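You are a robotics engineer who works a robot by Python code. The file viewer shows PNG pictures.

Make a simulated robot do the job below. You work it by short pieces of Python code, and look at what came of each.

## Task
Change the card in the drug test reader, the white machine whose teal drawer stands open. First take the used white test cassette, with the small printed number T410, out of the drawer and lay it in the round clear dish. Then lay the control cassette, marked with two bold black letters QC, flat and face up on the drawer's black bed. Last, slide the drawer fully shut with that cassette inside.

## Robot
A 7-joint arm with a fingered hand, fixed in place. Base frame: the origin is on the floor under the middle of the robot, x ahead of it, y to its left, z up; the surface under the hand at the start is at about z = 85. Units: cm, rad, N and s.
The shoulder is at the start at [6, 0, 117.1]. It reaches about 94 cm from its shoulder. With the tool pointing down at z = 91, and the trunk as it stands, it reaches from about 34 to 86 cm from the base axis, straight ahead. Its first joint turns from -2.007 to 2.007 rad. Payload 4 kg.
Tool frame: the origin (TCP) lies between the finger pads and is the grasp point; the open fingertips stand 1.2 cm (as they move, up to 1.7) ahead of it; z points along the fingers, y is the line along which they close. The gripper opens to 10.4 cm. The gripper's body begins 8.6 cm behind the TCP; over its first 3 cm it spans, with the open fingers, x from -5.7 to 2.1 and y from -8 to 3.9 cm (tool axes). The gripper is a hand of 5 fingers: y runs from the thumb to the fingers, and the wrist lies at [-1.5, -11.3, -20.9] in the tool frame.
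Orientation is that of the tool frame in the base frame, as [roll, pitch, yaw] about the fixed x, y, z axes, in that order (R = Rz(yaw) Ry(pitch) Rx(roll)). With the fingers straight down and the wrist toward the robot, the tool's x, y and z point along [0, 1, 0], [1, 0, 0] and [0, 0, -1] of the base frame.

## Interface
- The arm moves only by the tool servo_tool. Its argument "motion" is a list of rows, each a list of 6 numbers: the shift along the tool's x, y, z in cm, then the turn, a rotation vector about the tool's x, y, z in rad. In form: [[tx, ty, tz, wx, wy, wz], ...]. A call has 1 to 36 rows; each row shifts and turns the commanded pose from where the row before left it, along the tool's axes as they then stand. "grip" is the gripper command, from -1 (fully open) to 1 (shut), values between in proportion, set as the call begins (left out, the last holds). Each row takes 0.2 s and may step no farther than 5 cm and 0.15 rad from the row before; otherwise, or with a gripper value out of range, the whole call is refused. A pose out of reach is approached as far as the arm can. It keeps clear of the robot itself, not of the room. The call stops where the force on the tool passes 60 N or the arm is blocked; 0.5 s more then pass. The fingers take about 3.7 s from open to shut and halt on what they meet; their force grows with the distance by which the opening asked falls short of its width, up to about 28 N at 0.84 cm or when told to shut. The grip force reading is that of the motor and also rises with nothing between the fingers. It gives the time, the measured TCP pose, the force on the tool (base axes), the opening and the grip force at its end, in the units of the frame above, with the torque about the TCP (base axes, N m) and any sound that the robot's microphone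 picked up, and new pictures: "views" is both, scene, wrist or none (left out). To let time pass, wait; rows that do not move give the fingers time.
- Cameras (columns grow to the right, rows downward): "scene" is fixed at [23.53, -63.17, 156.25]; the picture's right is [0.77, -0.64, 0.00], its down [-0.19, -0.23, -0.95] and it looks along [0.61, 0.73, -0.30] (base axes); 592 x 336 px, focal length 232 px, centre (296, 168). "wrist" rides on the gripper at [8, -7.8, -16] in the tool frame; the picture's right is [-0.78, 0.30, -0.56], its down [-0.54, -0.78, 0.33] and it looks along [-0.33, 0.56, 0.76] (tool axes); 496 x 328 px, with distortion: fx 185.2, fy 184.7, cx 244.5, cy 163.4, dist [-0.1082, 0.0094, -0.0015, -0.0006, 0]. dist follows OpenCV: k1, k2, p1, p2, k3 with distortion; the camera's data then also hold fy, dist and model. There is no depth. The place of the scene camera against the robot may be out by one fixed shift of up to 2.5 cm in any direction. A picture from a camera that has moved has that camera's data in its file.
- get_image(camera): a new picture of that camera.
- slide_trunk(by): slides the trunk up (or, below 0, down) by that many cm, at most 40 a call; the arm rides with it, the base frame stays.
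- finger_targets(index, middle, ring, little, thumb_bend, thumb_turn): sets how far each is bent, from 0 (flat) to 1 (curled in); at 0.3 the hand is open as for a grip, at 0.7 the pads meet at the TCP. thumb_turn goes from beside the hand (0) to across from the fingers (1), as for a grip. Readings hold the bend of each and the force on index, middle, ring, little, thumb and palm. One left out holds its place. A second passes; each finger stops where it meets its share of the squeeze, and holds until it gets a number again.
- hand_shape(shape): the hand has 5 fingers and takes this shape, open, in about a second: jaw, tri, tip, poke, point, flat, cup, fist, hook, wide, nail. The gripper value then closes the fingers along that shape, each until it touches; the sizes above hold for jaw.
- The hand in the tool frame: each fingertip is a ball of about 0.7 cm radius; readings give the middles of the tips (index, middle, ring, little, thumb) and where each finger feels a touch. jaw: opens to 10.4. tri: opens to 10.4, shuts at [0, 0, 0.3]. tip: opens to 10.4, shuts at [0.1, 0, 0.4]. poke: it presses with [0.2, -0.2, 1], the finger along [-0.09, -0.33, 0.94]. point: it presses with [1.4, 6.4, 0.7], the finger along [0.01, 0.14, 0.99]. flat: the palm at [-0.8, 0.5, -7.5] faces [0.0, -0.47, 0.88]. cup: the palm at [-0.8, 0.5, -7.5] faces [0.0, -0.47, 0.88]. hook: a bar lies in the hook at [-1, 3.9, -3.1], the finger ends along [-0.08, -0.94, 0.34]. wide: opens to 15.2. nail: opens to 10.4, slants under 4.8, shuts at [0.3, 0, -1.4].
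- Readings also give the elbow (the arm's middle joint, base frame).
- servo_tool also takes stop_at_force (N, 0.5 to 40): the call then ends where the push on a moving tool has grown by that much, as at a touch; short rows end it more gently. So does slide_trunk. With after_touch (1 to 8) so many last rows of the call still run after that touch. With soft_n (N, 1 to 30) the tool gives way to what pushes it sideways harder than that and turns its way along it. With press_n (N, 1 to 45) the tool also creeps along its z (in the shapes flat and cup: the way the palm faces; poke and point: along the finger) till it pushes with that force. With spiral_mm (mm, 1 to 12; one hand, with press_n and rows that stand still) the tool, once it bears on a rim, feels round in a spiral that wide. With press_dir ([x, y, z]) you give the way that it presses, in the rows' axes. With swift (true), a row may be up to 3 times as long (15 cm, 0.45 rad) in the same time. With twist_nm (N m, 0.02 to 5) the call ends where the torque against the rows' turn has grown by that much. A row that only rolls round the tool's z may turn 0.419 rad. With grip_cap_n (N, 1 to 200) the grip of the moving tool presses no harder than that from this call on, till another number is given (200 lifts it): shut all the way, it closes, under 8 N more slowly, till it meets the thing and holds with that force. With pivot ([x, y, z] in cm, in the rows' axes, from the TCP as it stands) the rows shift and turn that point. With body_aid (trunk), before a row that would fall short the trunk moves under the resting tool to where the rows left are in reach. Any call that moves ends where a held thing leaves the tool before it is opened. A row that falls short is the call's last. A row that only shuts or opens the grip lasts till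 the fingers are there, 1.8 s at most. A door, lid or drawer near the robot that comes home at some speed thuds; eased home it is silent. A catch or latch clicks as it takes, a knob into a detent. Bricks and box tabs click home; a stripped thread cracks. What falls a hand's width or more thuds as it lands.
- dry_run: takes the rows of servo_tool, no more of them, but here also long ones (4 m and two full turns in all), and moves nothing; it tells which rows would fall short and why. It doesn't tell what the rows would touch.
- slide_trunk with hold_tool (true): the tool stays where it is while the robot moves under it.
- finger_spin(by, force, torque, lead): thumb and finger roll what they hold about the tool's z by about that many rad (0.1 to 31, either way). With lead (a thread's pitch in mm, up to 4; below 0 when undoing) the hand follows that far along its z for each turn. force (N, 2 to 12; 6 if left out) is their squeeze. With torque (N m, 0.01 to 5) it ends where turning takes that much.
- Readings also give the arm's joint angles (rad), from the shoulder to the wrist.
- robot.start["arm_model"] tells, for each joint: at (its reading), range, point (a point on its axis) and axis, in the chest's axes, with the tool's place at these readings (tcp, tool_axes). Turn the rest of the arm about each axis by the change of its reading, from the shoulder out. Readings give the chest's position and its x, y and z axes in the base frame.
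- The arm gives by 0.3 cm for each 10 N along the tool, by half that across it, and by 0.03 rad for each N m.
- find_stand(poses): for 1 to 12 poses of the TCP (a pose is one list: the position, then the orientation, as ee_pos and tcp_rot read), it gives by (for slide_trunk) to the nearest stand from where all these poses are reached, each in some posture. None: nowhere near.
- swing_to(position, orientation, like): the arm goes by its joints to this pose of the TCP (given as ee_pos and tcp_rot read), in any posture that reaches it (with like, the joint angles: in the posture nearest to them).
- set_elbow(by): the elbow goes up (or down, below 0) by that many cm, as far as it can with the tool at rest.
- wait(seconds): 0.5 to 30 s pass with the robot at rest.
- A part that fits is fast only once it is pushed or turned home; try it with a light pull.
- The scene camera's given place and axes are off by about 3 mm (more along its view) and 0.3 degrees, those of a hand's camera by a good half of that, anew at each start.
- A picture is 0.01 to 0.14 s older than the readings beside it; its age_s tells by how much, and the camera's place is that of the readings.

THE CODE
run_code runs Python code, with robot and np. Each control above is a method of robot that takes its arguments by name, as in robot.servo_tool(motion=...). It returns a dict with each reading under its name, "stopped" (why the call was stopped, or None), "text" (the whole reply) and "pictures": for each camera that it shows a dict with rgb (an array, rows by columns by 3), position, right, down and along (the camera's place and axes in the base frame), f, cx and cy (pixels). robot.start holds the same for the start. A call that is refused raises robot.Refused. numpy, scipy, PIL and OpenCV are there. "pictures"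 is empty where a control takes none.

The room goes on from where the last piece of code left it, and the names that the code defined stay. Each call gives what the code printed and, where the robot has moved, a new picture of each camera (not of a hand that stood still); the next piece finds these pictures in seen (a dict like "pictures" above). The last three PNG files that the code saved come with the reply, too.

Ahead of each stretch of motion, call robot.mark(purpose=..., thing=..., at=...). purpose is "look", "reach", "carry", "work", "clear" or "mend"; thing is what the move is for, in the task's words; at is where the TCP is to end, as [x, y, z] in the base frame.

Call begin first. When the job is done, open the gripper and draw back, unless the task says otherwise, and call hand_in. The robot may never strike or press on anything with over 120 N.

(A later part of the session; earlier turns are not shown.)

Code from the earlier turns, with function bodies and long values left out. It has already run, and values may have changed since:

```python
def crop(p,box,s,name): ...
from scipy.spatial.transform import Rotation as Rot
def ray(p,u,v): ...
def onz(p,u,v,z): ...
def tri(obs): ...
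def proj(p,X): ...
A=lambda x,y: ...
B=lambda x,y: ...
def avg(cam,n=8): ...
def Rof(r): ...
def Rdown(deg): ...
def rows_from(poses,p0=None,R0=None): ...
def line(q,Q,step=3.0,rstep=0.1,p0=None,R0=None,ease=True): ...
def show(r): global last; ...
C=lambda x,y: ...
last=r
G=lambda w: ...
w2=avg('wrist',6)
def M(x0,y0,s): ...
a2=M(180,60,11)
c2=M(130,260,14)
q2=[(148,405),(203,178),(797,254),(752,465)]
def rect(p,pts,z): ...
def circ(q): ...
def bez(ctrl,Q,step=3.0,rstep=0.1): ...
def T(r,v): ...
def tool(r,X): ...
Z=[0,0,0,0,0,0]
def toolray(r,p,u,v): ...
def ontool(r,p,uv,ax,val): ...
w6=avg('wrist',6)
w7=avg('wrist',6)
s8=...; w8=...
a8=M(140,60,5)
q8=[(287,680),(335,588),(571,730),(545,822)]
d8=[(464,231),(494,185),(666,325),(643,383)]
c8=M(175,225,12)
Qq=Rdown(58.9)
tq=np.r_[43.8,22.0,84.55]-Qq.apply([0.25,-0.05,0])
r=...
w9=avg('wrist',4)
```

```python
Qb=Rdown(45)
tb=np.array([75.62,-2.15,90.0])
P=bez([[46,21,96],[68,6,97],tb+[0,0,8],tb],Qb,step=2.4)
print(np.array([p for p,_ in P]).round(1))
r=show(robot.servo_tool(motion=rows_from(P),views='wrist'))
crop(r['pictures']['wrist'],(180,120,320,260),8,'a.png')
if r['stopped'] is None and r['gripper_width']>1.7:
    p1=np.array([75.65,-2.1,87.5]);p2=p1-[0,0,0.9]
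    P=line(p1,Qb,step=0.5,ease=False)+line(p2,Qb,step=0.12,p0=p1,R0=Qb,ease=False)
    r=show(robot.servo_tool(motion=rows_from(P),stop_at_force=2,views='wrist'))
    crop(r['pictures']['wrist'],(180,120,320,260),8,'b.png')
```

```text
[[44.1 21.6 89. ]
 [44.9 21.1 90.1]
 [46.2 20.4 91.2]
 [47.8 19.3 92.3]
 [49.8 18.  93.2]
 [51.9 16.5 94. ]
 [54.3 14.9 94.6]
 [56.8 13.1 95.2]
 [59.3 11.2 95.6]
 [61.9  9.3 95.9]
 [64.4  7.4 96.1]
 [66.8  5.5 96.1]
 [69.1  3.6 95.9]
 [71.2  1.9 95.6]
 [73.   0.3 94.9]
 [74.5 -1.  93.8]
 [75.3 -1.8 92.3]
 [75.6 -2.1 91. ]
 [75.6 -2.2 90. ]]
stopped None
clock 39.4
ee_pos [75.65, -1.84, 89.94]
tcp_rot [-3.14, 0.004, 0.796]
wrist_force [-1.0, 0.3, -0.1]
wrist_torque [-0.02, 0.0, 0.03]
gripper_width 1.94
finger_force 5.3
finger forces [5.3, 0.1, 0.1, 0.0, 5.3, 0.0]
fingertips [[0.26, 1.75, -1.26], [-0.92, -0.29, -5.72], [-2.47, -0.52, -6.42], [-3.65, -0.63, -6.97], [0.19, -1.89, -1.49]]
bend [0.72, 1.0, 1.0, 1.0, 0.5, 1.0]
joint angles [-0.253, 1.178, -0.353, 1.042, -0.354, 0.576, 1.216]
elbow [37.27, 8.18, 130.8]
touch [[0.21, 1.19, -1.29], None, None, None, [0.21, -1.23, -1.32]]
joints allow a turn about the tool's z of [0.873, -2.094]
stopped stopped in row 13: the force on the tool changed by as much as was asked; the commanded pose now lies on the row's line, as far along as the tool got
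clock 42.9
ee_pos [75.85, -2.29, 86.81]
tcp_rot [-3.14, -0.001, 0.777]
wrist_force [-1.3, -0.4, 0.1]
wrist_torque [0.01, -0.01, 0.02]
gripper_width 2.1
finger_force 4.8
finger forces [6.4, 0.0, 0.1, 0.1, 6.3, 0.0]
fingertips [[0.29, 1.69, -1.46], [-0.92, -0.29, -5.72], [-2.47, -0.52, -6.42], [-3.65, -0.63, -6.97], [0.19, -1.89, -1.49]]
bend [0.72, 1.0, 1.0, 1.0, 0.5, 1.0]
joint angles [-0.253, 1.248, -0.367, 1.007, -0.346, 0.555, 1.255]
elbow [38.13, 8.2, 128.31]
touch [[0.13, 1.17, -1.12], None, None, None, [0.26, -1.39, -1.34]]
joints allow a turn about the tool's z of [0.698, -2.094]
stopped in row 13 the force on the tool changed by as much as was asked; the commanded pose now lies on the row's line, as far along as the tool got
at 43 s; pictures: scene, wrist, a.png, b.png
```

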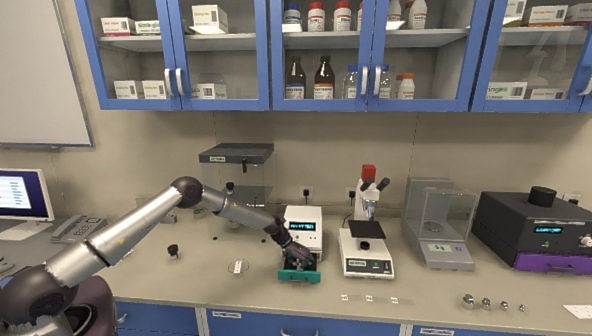

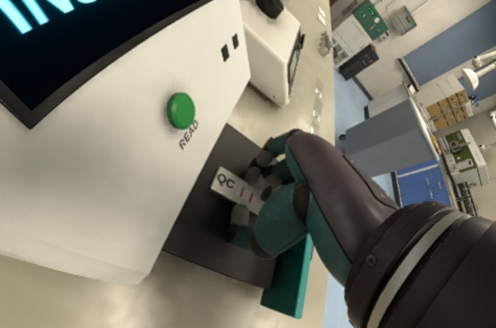

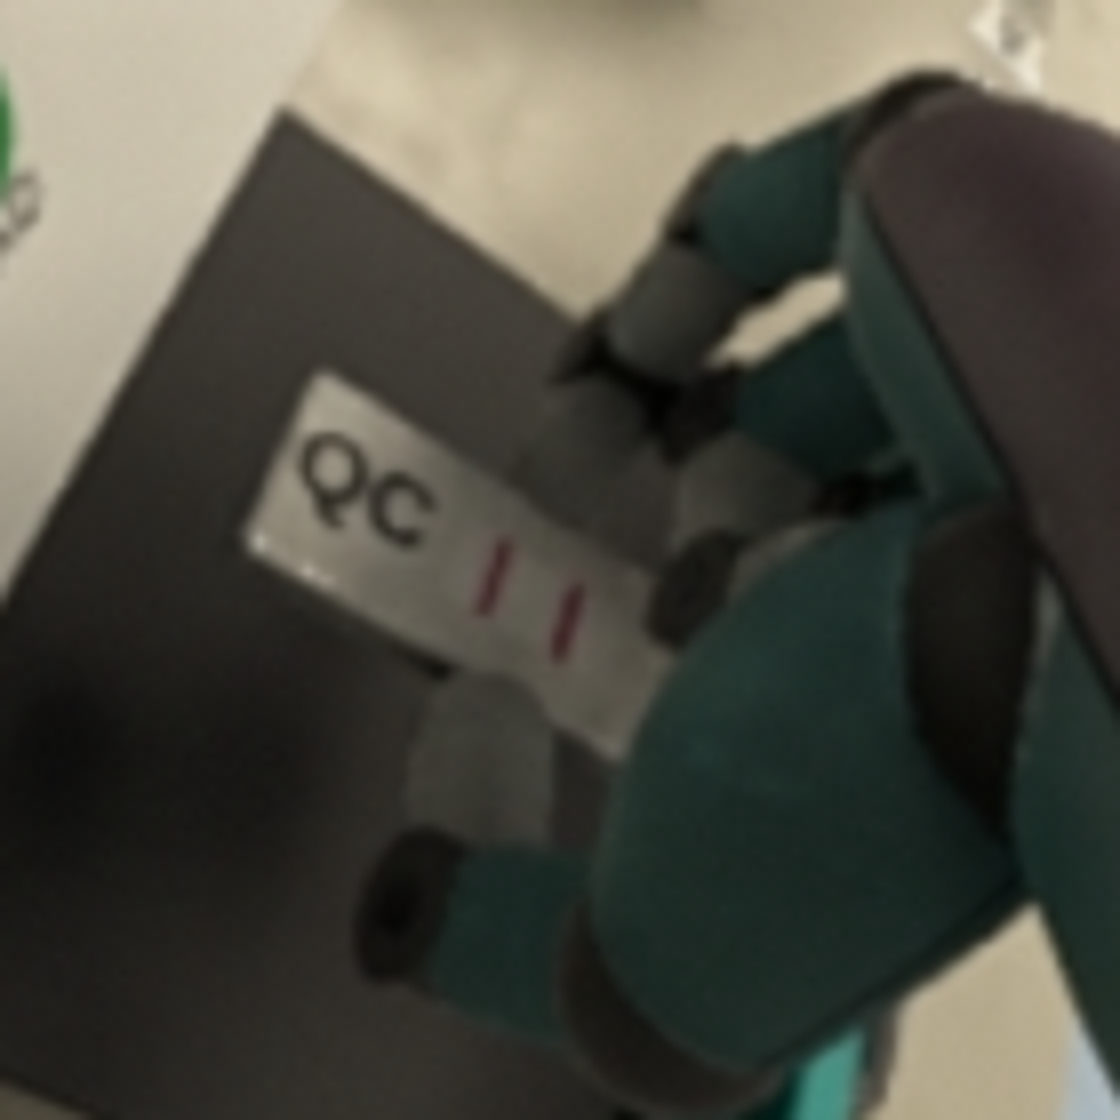

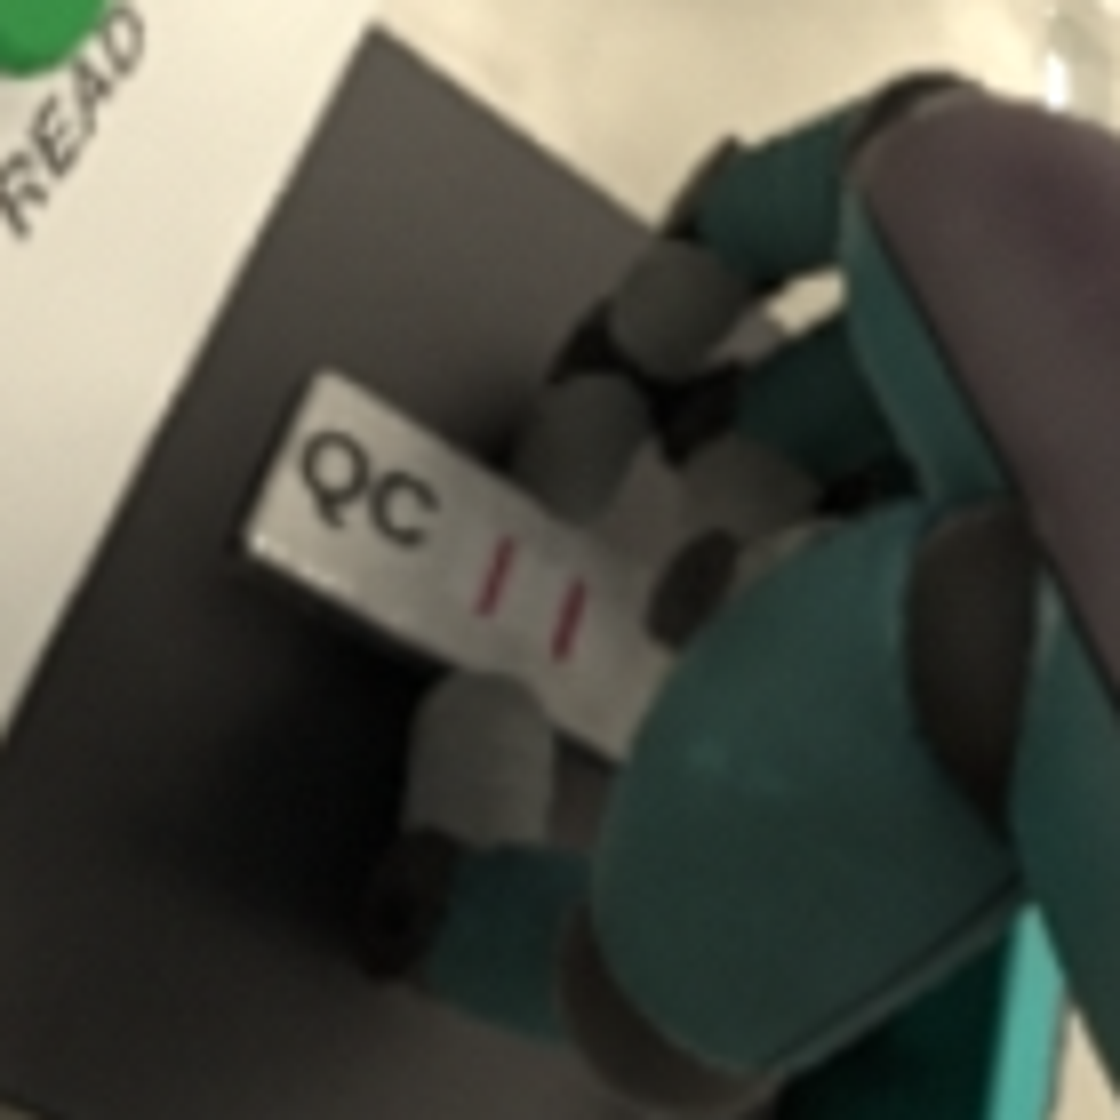

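```python
D=np.array([1,1,0])/2**.5;L=np.array([1,-1,0])/2**.5
W=lambda d,l,z:D*d+L*l+np.array([0,0,z])
dl=lambda X:np.array([np.dot(X,D),np.dot(X,L),X[2]]).round(2)
Qp=Rot.from_rotvec(L*np.radians(42))*Rdown(95)
print(dl(Qp.apply([0,0,1])),dl(Qp.apply([-.09,-.33,.94])),dl(Qp.apply([-1.5,-11.3,-20.9])),dl(Qp.apply([8,-7.8,-16])))
p=np.array(last['ee_pos']);up=p+[0,0,4.5];pre=W(42,54.8,93.5)
def bez0(p0,R0,ctrl,Q,**k):
    global last
    sv=last;last=dict(ee_pos=list(p0),tcp_rot=list(R0.as_euler('xyz')))
    try: return bez(ctrl,Q,**k)
    finally: last=sv
P=line(up,Qb,step=1.2,ease=False)+bez0(up,Qb,[up+[0,0,5],W(44,54.8,98),pre],Qp,step=1.6,rstep=0.1)
for q,Q in P: print(dl(q),[dl(q+Q.apply(v)) for v in ([0,-5.5,-1.2],[-5.8,0,-3],[0,3,-.7])])
P2=P+[(W(44.5,54.8,90),Qp),(W(50,54.8,90),Qp),(W(58,54.8,90),Qp),(W(48,54.8,100),Qp)]
print(robot.dry_run(motion=rows_from(P2))['text'])
print(np.abs(np.linalg.norm(np.array(rows_from(P))[:,3:],axis=1)).max())
```

```text
[ 0.67 -0.   -0.74] [ 0.4  -0.14 -0.91] [-21.13  -6.11   9.09] [-11.33 -11.14  11.33]
[52.01 55.25 87.94] [array([52.05, 49.75, 89.14]), array([46.21, 55.22, 90.93]), array([52.  , 58.25, 88.63])]
[52.01 55.25 89.06] [array([52.04, 49.75, 90.26]), array([46.21, 55.23, 92.06]), array([52.  , 58.25, 89.76])]
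[52.01 55.25 90.18] [array([52.03, 49.75, 91.39]), array([46.21, 55.24, 93.18]), array([52.01, 58.25, 90.88])]
[52.01 55.25 91.31] [array([52.01, 49.75, 92.51]), array([46.21, 55.25, 94.31]), array([52.01, 58.25, 92.01])]
[51.98 55.25 91.84] [array([51.78, 49.74, 92.97]), array([46.11, 55.4 , 94.68]), array([52.06, 58.24, 92.58])]
[51.8  55.24 92.68] [array([51.25, 49.73, 93.68]), array([45.82, 55.65, 95.27]), array([52.  , 58.21, 93.48])]
[51.31 55.21 93.69] [array([50.33, 49.73, 94.5 ]), array([45.23, 55.97, 95.96]), array([51.66, 58.14, 94.58])]
[50.43 55.17 94.67] [array([48.97, 49.76, 95.24]), array([44.3 , 56.35, 96.57]), array([50.96, 58.03, 95.69])]
[49.22 55.1  95.47] [array([47.25, 49.83, 95.72]), array([43.08, 56.78, 96.96]), array([49.91, 57.87, 96.62])]
[47.78 55.03 95.96] [array([45.33, 49.96, 95.86]), array([41.73, 57.22, 97.06]), array([48.63, 57.68, 97.28])]
[46.27 54.95 96.11] [array([43.38, 50.15, 95.63]), array([40.38, 57.67, 96.84]), array([47.26, 57.47, 97.59])]
[44.83 54.89 95.9 ] [array([41.58, 50.38, 95.04]), array([39.16, 58.1 , 96.3 ]), array([45.92, 57.26, 97.54])]
[43.62 54.84 95.37] [array([40.09, 50.64, 94.15]), array([38.21, 58.5 , 95.51]), array([44.79, 57.07, 97.15])]
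[42.76 54.81 94.66] [array([39.02, 50.9 , 93.12]), array([37.61, 58.83, 94.6 ]), array([43.96, 56.91, 96.56])]
[42.24 54.8  93.97] [array([38.38, 51.12, 92.19]), array([37.32, 59.09, 93.78]), array([43.47, 56.8 , 95.97])]
[42.  54.8 93.5] [array([38.07, 51.26, 91.57]), array([37.22, 59.24, 93.23]), array([43.24, 56.73, 95.56])]
every row is in reach
fingertips at the last pose, as now bent (base frame): [[73.2, -5.3, 102.1], [69.7, -8.3, 103.7], [69.5, -10.0, 103.4], [69.4, -11.3, 103.3], [70.1, -5.2, 100.2]]
0.1255728139493825
at 43 s; pictures: scene, wrist
```

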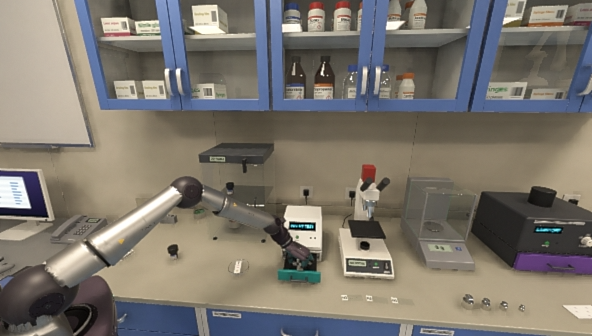

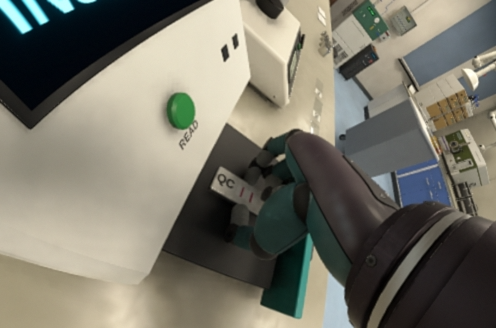

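```python
robot.mark(purpose='clear',thing='control cassette QC',at=[float(v) for v in up])
r=show(robot.servo_tool(motion=[Z,Z,[0,0,-0.1,0,0,0]],grip=G(3.6)))
if r['gripper_width']>3.0:
    robot.mark(purpose='reach',thing='teal drawer',at=[float(v) for v in W(44,54.8,90.3)])
    P=line(up,Qb,step=1.2,ease=False)+bez0(up,Qb,[up+[0,0,5],W(44,54.8,98),pre],Qp,step=1.6,rstep=0.1)
    r=show(robot.servo_tool(motion=rows_from(P),views='wrist'))
    w10=avg('wrist',4)
    r=show(robot.hand_shape(shape='poke'))
w11=avg('wrist',6);s11=avg('scene',6)
crop(w11,(150,60,350,260),6,'a.png');crop(s11,(240,225,340,310),11,'b.png')
```

```text
stopped None
clock 44.5
ee_pos [75.7, -2.27, 86.96]
tcp_rot [3.142, -0.001, 0.777]
wrist_force [0.0, 0.6, 0.9]
wrist_torque [0.0, 0.01, 0.0]
gripper_width 3.64
finger_force 0.1
finger forces [0.8, 0.0, 0.1, 0.1, 0.0, 0.0]
fingertips [[0.2, 2.5, -1.37], [-0.84, -0.45, -4.77], [-2.52, -0.65, -5.55], [-3.71, -0.86, -6.2], [0.06, -2.64, -1.47]]
bend [0.67, 0.93, 0.95, 0.97, 0.46, 1.0]
joint angles [-0.255, 1.246, -0.368, 1.011, -0.346, 0.553, 1.255]
elbow [38.13, 8.2, 128.31]
touch [[0.45, 2.19, -0.63], None, None, None, None]
joints allow a turn about the tool's z of [0.698, -2.094]
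stopped None
clock 48.3
ee_pos [68.27, -9.15, 93.47]
tcp_rot [2.533, -0.443, 1.801]
wrist_force [0.2, 0.1, -0.3]
wrist_torque [-0.01, -0.01, 0.01]
gripper_width 3.65
finger_force 0.0
finger forces [0.0, 0.0, 0.1, 0.1, 0.0, 0.0]
fingertips [[0.2, 2.5, -1.37], [-0.84, -0.45, -4.77], [-2.52, -0.65, -5.55], [-3.71, -0.86, -6.2], [0.06, -2.64, -1.47]]
bend [0.67, 0.93, 0.95, 0.97, 0.46, 1.0]
joint angles [0.318, 1.091, -0.157, 1.576, -0.916, -1.063, 0.946]
elbow [35.41, -9.94, 133.67]
joints allow a turn about the tool's z of [3.84, -4.712]
stopped None
clock 49.9
ee_pos [68.23, -9.17, 93.49]
tcp_rot [2.531, -0.443, 1.8]
wrist_force [-0.3, 0.4, 0.6]
wrist_torque [-0.03, -0.01, 0.01]
gripper_width 0.0
finger_force 0.1
finger forces [0.1, 0.0, 0.1, 0.0, 0.0, 0.0]
fingertips [[0.3, 0.35, 0.37], [-0.84, -0.38, -4.35], [-2.51, -0.7, -4.83], [-3.83, -0.96, -5.7], [1.18, 0.0, -3.71]]
bend [0.69, 0.91, 0.91, 0.93, 1.0, 0.91]
joint angles [0.318, 1.089, -0.157, 1.578, -0.916, -1.065, 0.946]
elbow [35.53, -9.88, 133.38]
at 50 s; pictures: scene, wrist, a.png, b.png
```

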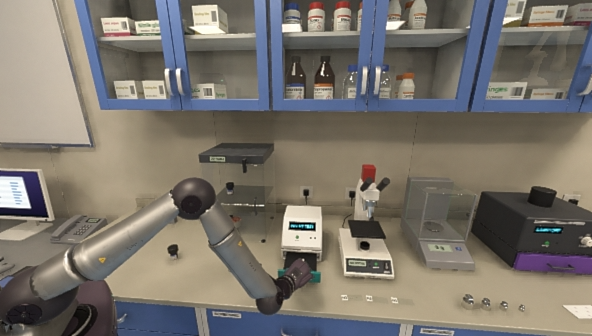

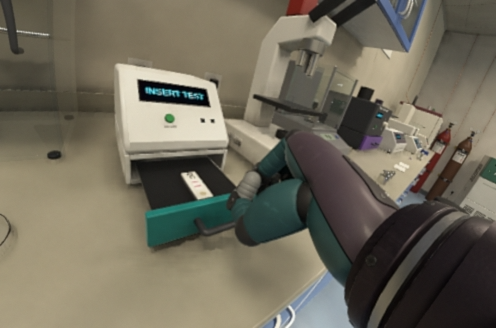

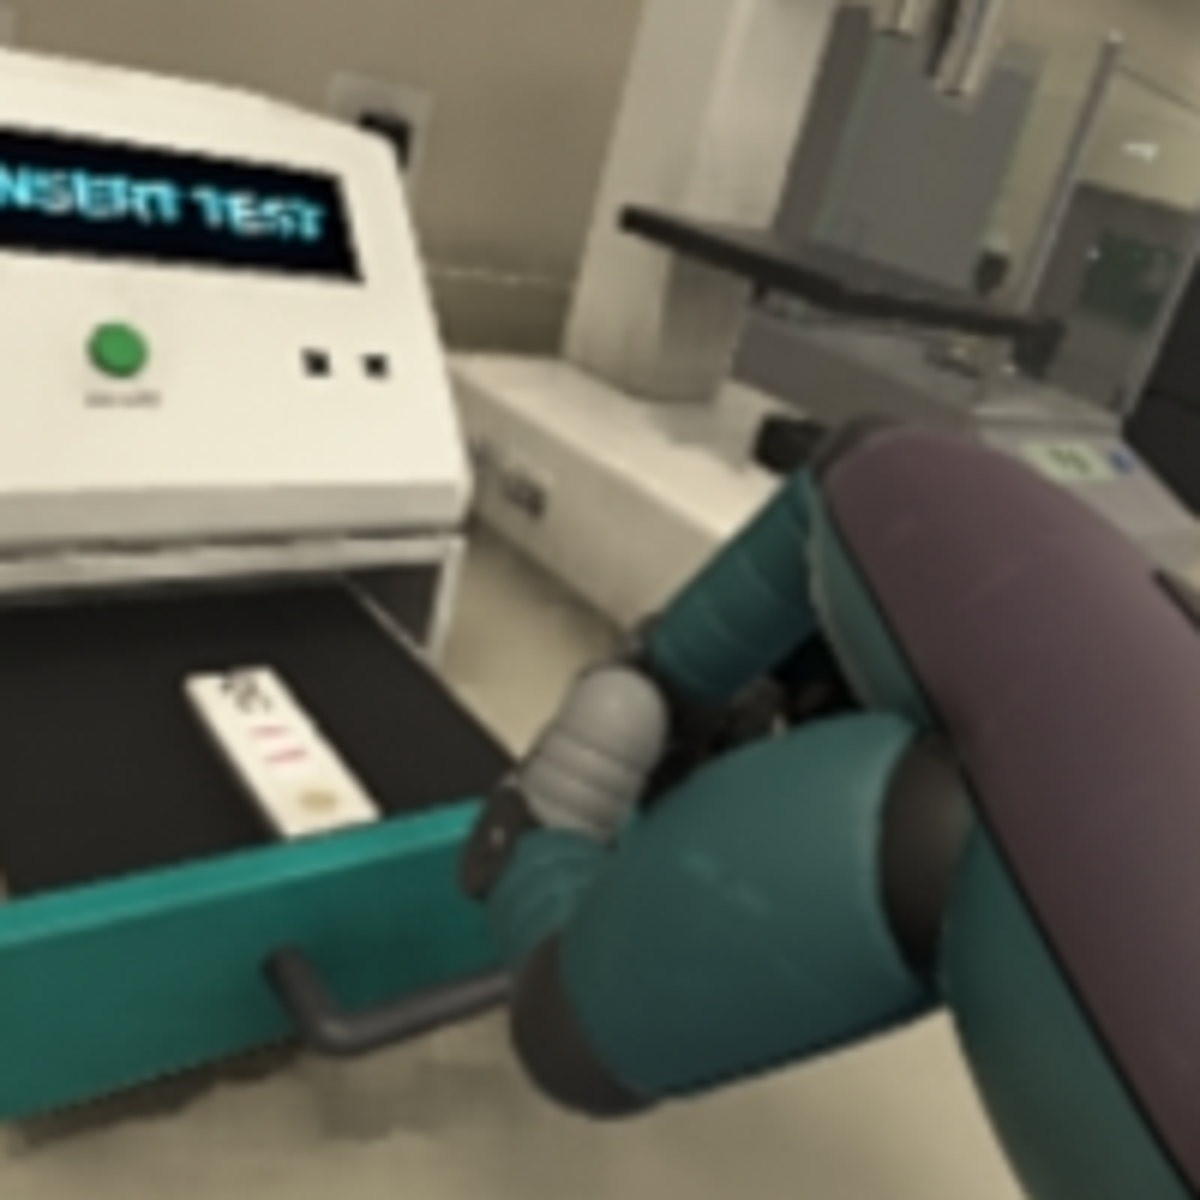

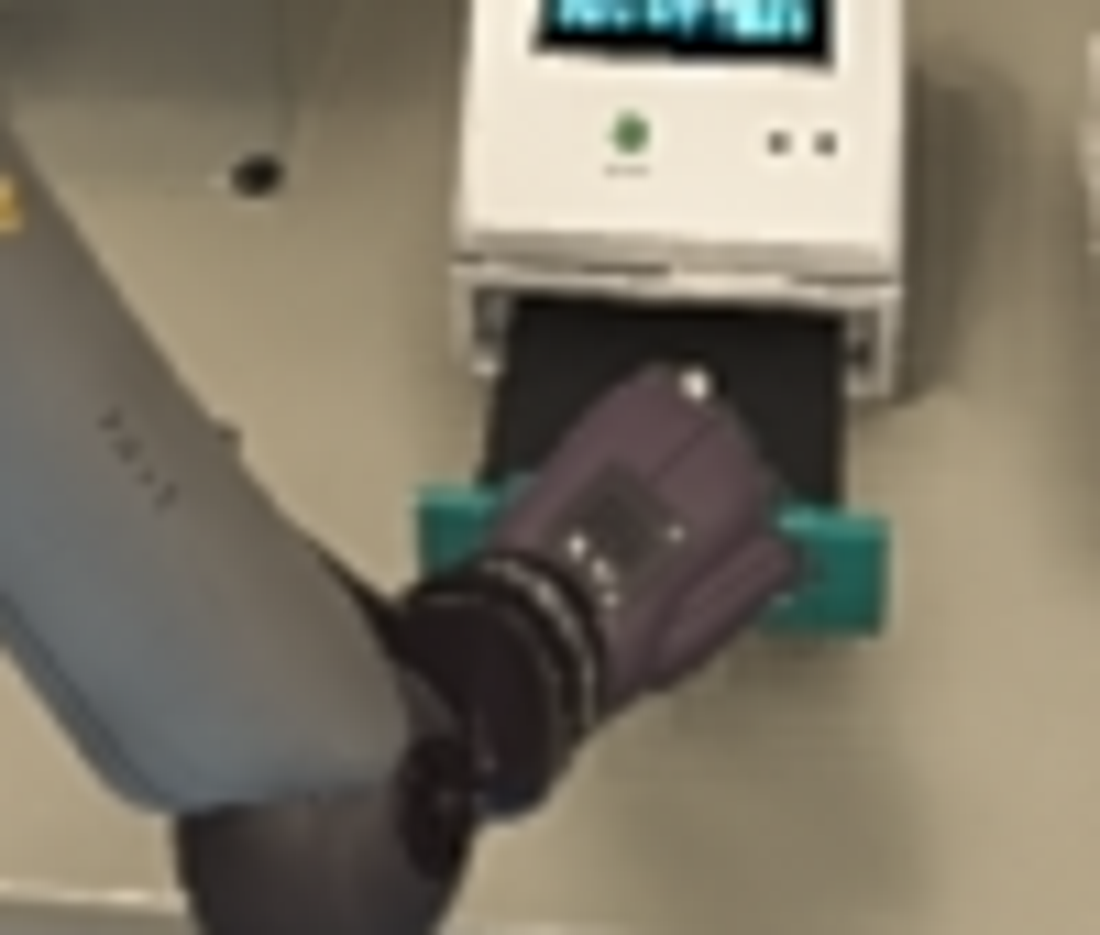

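```python
crop(w10,(110,120,280,260),7,'a.png')
crop(w7,(255,20,375,140),9,'b.png')
crop(w6,(245,30,365,150),9,'c.png')
```

```text
at 50 s; pictures: a.png, b.png, c.png
```

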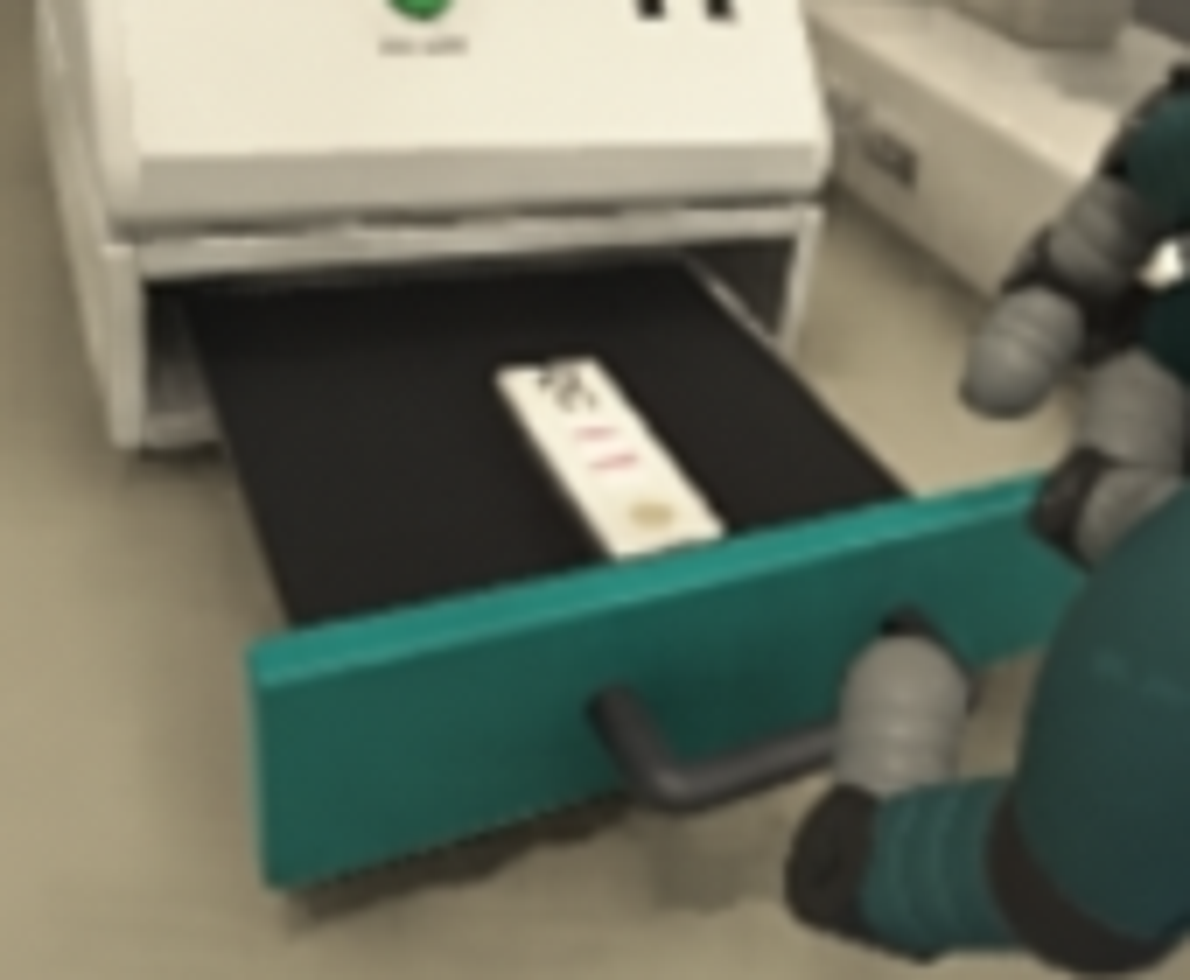

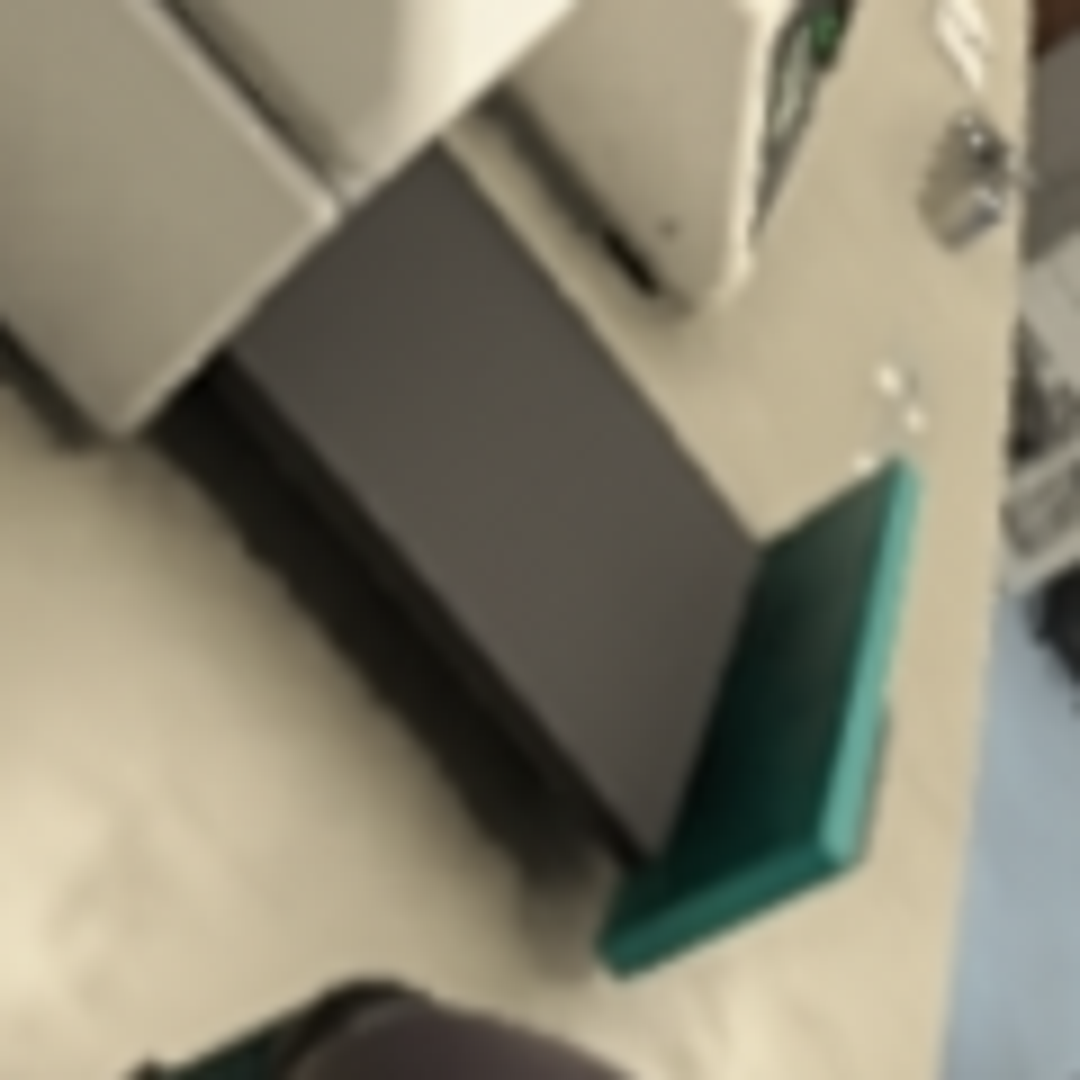

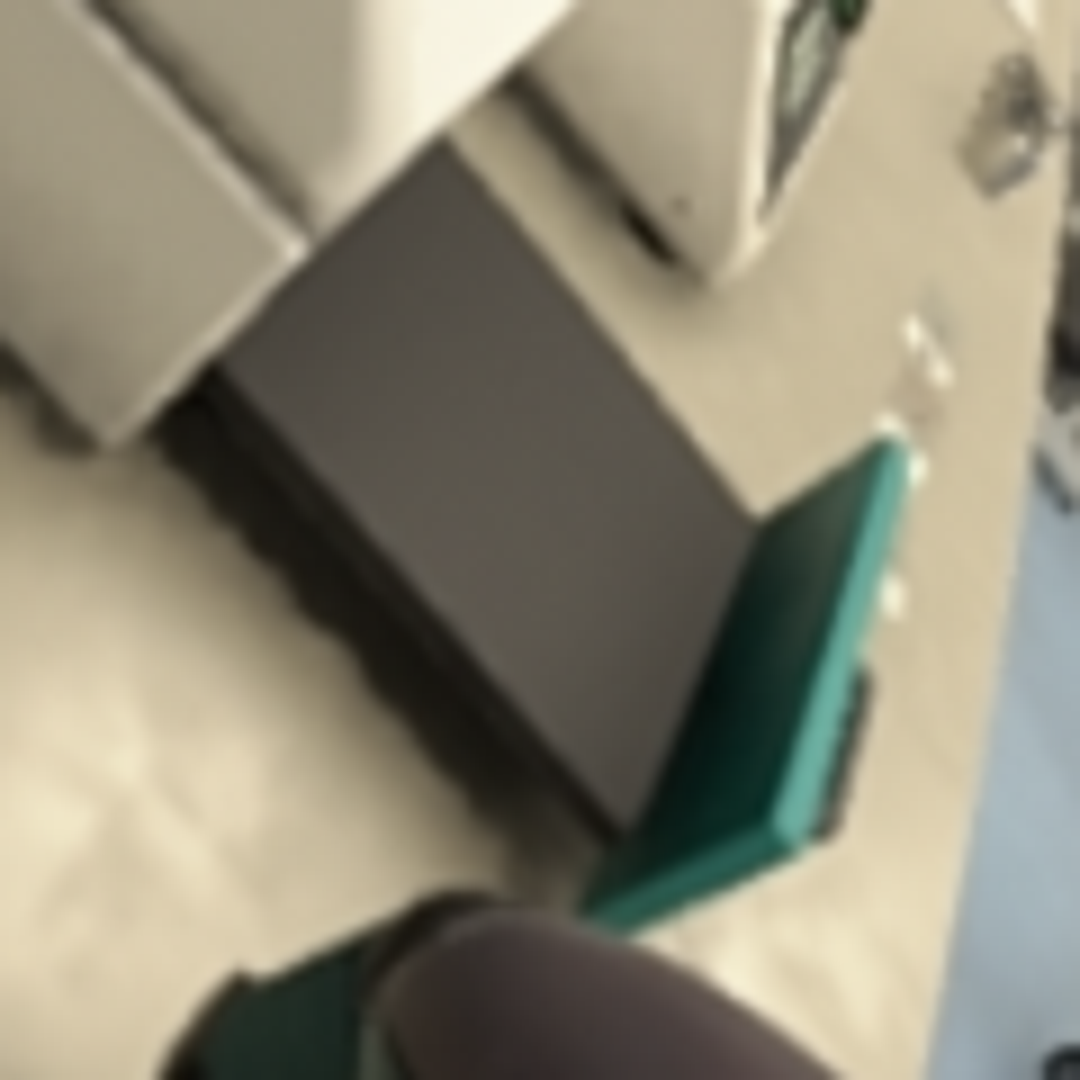

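```python
a10=M(110,120,7);b7=M(255,20,9);c6=M(245,30,9)
def t(n,obs):
    x,e=tri(obs);print(n,dl(x),e);return x
t('front TL',[(w10,*a10(260,688)),(w7,*b7(850,870)),(w6,*c6(797,852))])
t('back TL',[(w10,*a10(248,648)),(w7,*b7(815,838)),(w6,*c6(768,818))])
t('front BL',[(w10,*a10(270,890)),(w7,*b7(622,982))])
t('housing TL',[(w10,*a10(105,250)),(w7,*b7(330,212)),(w6,*c6(298,250))])
t('housing BL',[(w10,*a10(115,448)),(w7,*b7(118,435)),(w6,*c6(112,445))])
t('handle L',[(w10,*a10(672,788)),(w2,*a2(865,812))])
print([dl(onz(w10,*a10(*v),90.7)) for v in [(260,688),(640,590),(1030,503)]])
rect(w10,[a10(*v) for v in [(497,369),(596,358),(725,533),(620,558)]],88.35)
print([dl(T(last,v)) for v in last['fingertips']],dl(T(last,[0.2,-.2,1])))
```

```text
front TL [45.02 46.56 90.8 ] [0.22, 0.18, 0.07]
back TL [45.87 46.55 90.73] [0.17, 0.11, 0.11]
front BL [45.06 46.55 86.31] [0.15, 0.15]
housing TL [58.27 46.02 91.05] [0.16, 0.11, 0.1]
housing BL [58.21 46.   86.15] [0.2, 0.12, 0.1]
handle L [42.82 52.12 88.56] [0.05, 0.05]
[array([44.85, 46.43, 90.7 ]), array([45.13, 52.32, 90.7 ]), array([45.02, 60.78, 90.7 ])]
z 88.35 c [75.89 -1.95 88.35] sides [7.34 2.49 7.24 2.38] ang 44.0
[array([42.35, 54.73, 93.53]), array([38.22, 55.11, 96.15]), array([36.92, 56.19, 95.63]), array([35.56, 57.03, 95.57]), array([39.83, 53.81, 96.74])] [42.42 54.45 92.73]
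at 50 s; pictures: none, as the robot has not moved
```

```python
c0=W(43.1,55,89.7)
P=bez([W(42.4,55,90.3),c0],Qp,step=0.8)
r=show(robot.servo_tool(motion=rows_from(P),stop_at_force=5))
if r['stopped'] is None:
    robot.mark(purpose='work',thing='teal drawer',at=[float(v) for v in W(56,55,89.7)])
    r=show(robot.servo_tool(motion=rows_from(line(W(54.8,55,89.7),Qp,step=0.5,ease=False)),stop_at_force=14,views='both'))
print(dl(last['ee_pos']),dl(last['wrist_force']))
w12=avg('wrist',4);s12=avg('scene',4)
crop(w12,(90,100,300,290),5,'a.png');crop(s12,(240,215,340,300),11,'b.png')
```

```text
stopped None
clock 52.1
ee_pos [69.53, -8.23, 89.58]
tcp_rot [2.539, -0.453, 1.801]
wrist_force [-0.6, 1.0, 1.1]
wrist_torque [0.0, -0.01, 0.02]
gripper_width 0.0
finger_force 0.0
finger forces [0.1, 0.0, 0.0, 0.1, 0.1, 0.1]
fingertips [[0.34, 0.07, 0.28], [-0.84, -0.42, -4.65], [-2.54, -0.74, -5.49], [-3.7, -0.93, -6.16], [0.56, -0.22, -4.06]]
bend [0.71, 0.93, 0.95, 0.96, 1.0, 1.0]
joint angles [0.309, 1.194, -0.136, 1.497, -0.883, -1.054, 0.922]
elbow [37.25, -9.81, 130.12]
joints allow a turn about the tool's z of [3.84, -4.712]
stopped None
clock 57.4
ee_pos [77.62, -0.26, 89.93]
tcp_rot [2.539, -0.435, 1.8]
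wrist_force [-1.4, -0.4, 0.4]
wrist_torque [-0.01, 0.0, 0.01]
gripper_width 0.0
finger_force 0.2
finger forces [0.5, 0.0, 0.1, 0.0, 0.1, 0.1]
fingertips [[0.2, 0.13, 0.34], [-0.84, -0.42, -4.65], [-2.54, -0.74, -5.49], [-3.7, -0.93, -6.16], [0.56, -0.22, -4.06]]
bend [0.7, 0.93, 0.95, 0.96, 1.0, 1.0]
joint angles [0.164, 1.26, -0.066, 1.278, -0.78, -0.833, 0.937]
elbow [38.97, -5.27, 127.89]
touch [[0.53, 0.5, 1.13], None, None, None, None]
joints allow a turn about the tool's z of [2.793, -1.571]
[54.7  55.07 89.93] [-1.27 -0.71  0.4 ]
at 57 s; pictures: scene, wrist, a.png, b.png
```

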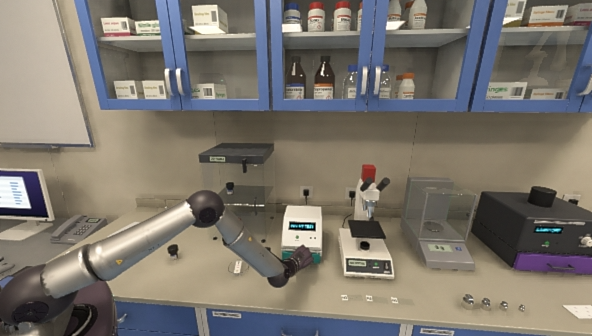

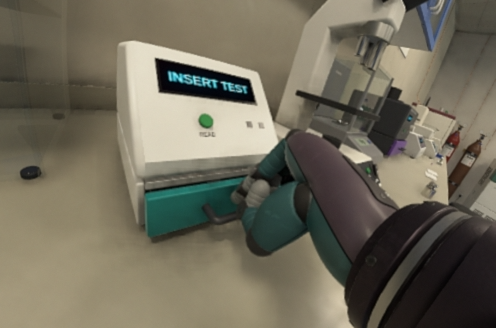

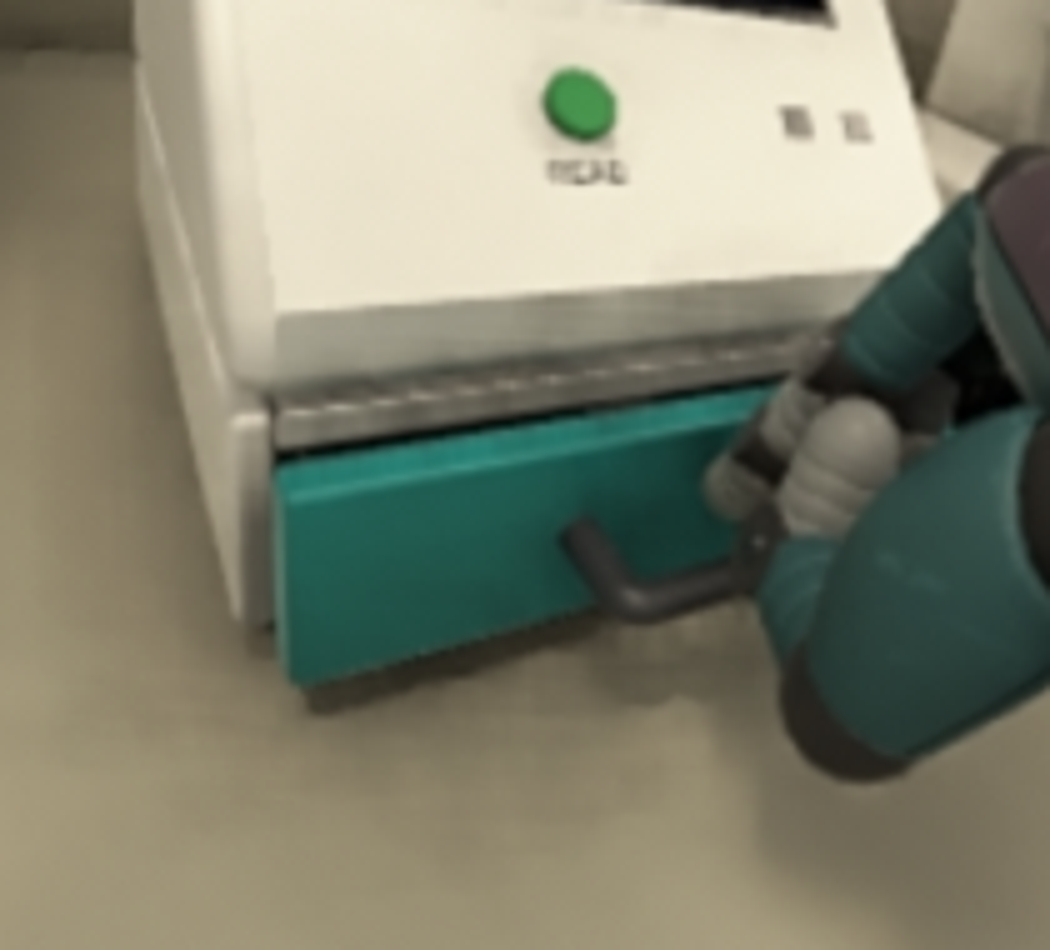

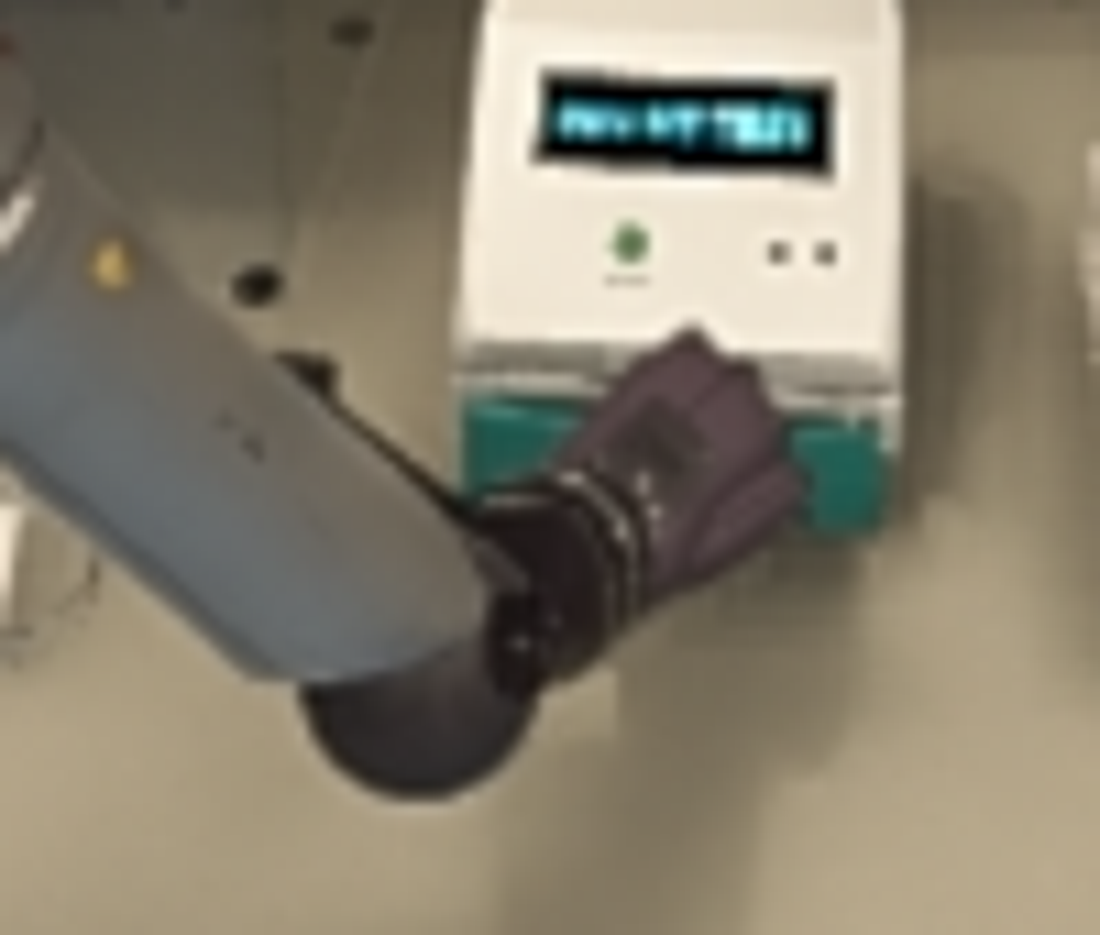

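```python
r=show(robot.servo_tool(motion=rows_from(line(W(57.4,55.07,89.8),Qp,step=0.18,ease=False)),stop_at_force=8,views='both'))
print(dl(last['ee_pos']),dl(last['wrist_force']));print(r['text'])
w13=avg('wrist',6);s13=avg('scene',4)
crop(w13,(90,100,300,290),5,'a.png');crop(s13,(240,215,340,300),11,'b.png')
```

```text
stopped stopped in row 12: the force on the tool changed by as much as was asked; the commanded pose now lies on the row's line, as far along as the tool got
clock 60.3
ee_pos [78.39, 0.57, 89.62]
tcp_rot [2.535, -0.44, 1.802]
wrist_force [-5.0, -2.9, -0.2]
wrist_torque [-0.04, 0.02, 0.06]
gripper_width 0.0
finger_force 0.1
finger forces [5.6, 0.0, 0.1, 0.0, 0.0, 0.0]
fingertips [[0.33, -0.18, 0.24], [-0.84, -0.42, -4.65], [-2.54, -0.74, -5.49], [-3.7, -0.93, -6.16], [0.56, -0.22, -4.06]]
bend [0.72, 0.93, 0.95, 0.96, 1.0, 1.0]
joint angles [0.154, 1.279, -0.059, 1.239, -0.775, -0.812, 0.946]
elbow [39.16, -5.11, 127.07]
touch [[0.48, -0.05, 1.01], None, None, None, None]
joints allow a turn about the tool's z of [2.618, -1.396]
heard thud
stopped in row 12 the force on the tool changed by as much as was asked; the commanded pose now lies on the row's line, as far along as the tool got
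[55.83 55.03 89.62] [-5.59 -1.48 -0.2 ]
clock: 60.3
ee_pos: [78.39, 0.57, 89.62]
tcp_rot: [2.535, -0.44, 1.802]
wrist_force: [-5.0, -2.9, -0.2]
wrist_torque: [-0.04, 0.02, 0.06]
gripper_width: 0.0
finger_force: 0.1
shape: poke
bend: [0.72, 0.93, 0.95, 0.96, 1.0, 1.0]
finger forces: [5.6, 0.0, 0.1, 0.0, 0.0, 0.0]
fingertips: [[0.33, -0.18, 0.24], [-0.84, -0.42, -4.65], [-2.54, -0.74, -5.49], [-3.7, -0.93, -6.16], [0.56, -0.22, -4.06]]
touch: [[0.48, -0.05, 1.01], -, -, -, -]
joint angles: [0.154, 1.279, -0.059, 1.239, -0.775, -0.812, 0.946]
elbow: [39.16, -5.11, 127.07]
joints allow a turn about the tool's z of: [2.618, -1.396]
trunk travel left (down, up): [-75.1, 23.9]
chest position: [0.21, 0.04, 117.11]
chest axes: [[1.0, 0.0006, -0.0017], [-0.0006, 1.0, 0.0], [0.0017, 0.0, 1.0]]
heard: thud
stopped in row 12: the force on the tool changed by as much as was asked; the commanded pose now lies on the row's line, as far along as the tool got
at 60 s; pictures: scene, wrist, a.png, b.png
```

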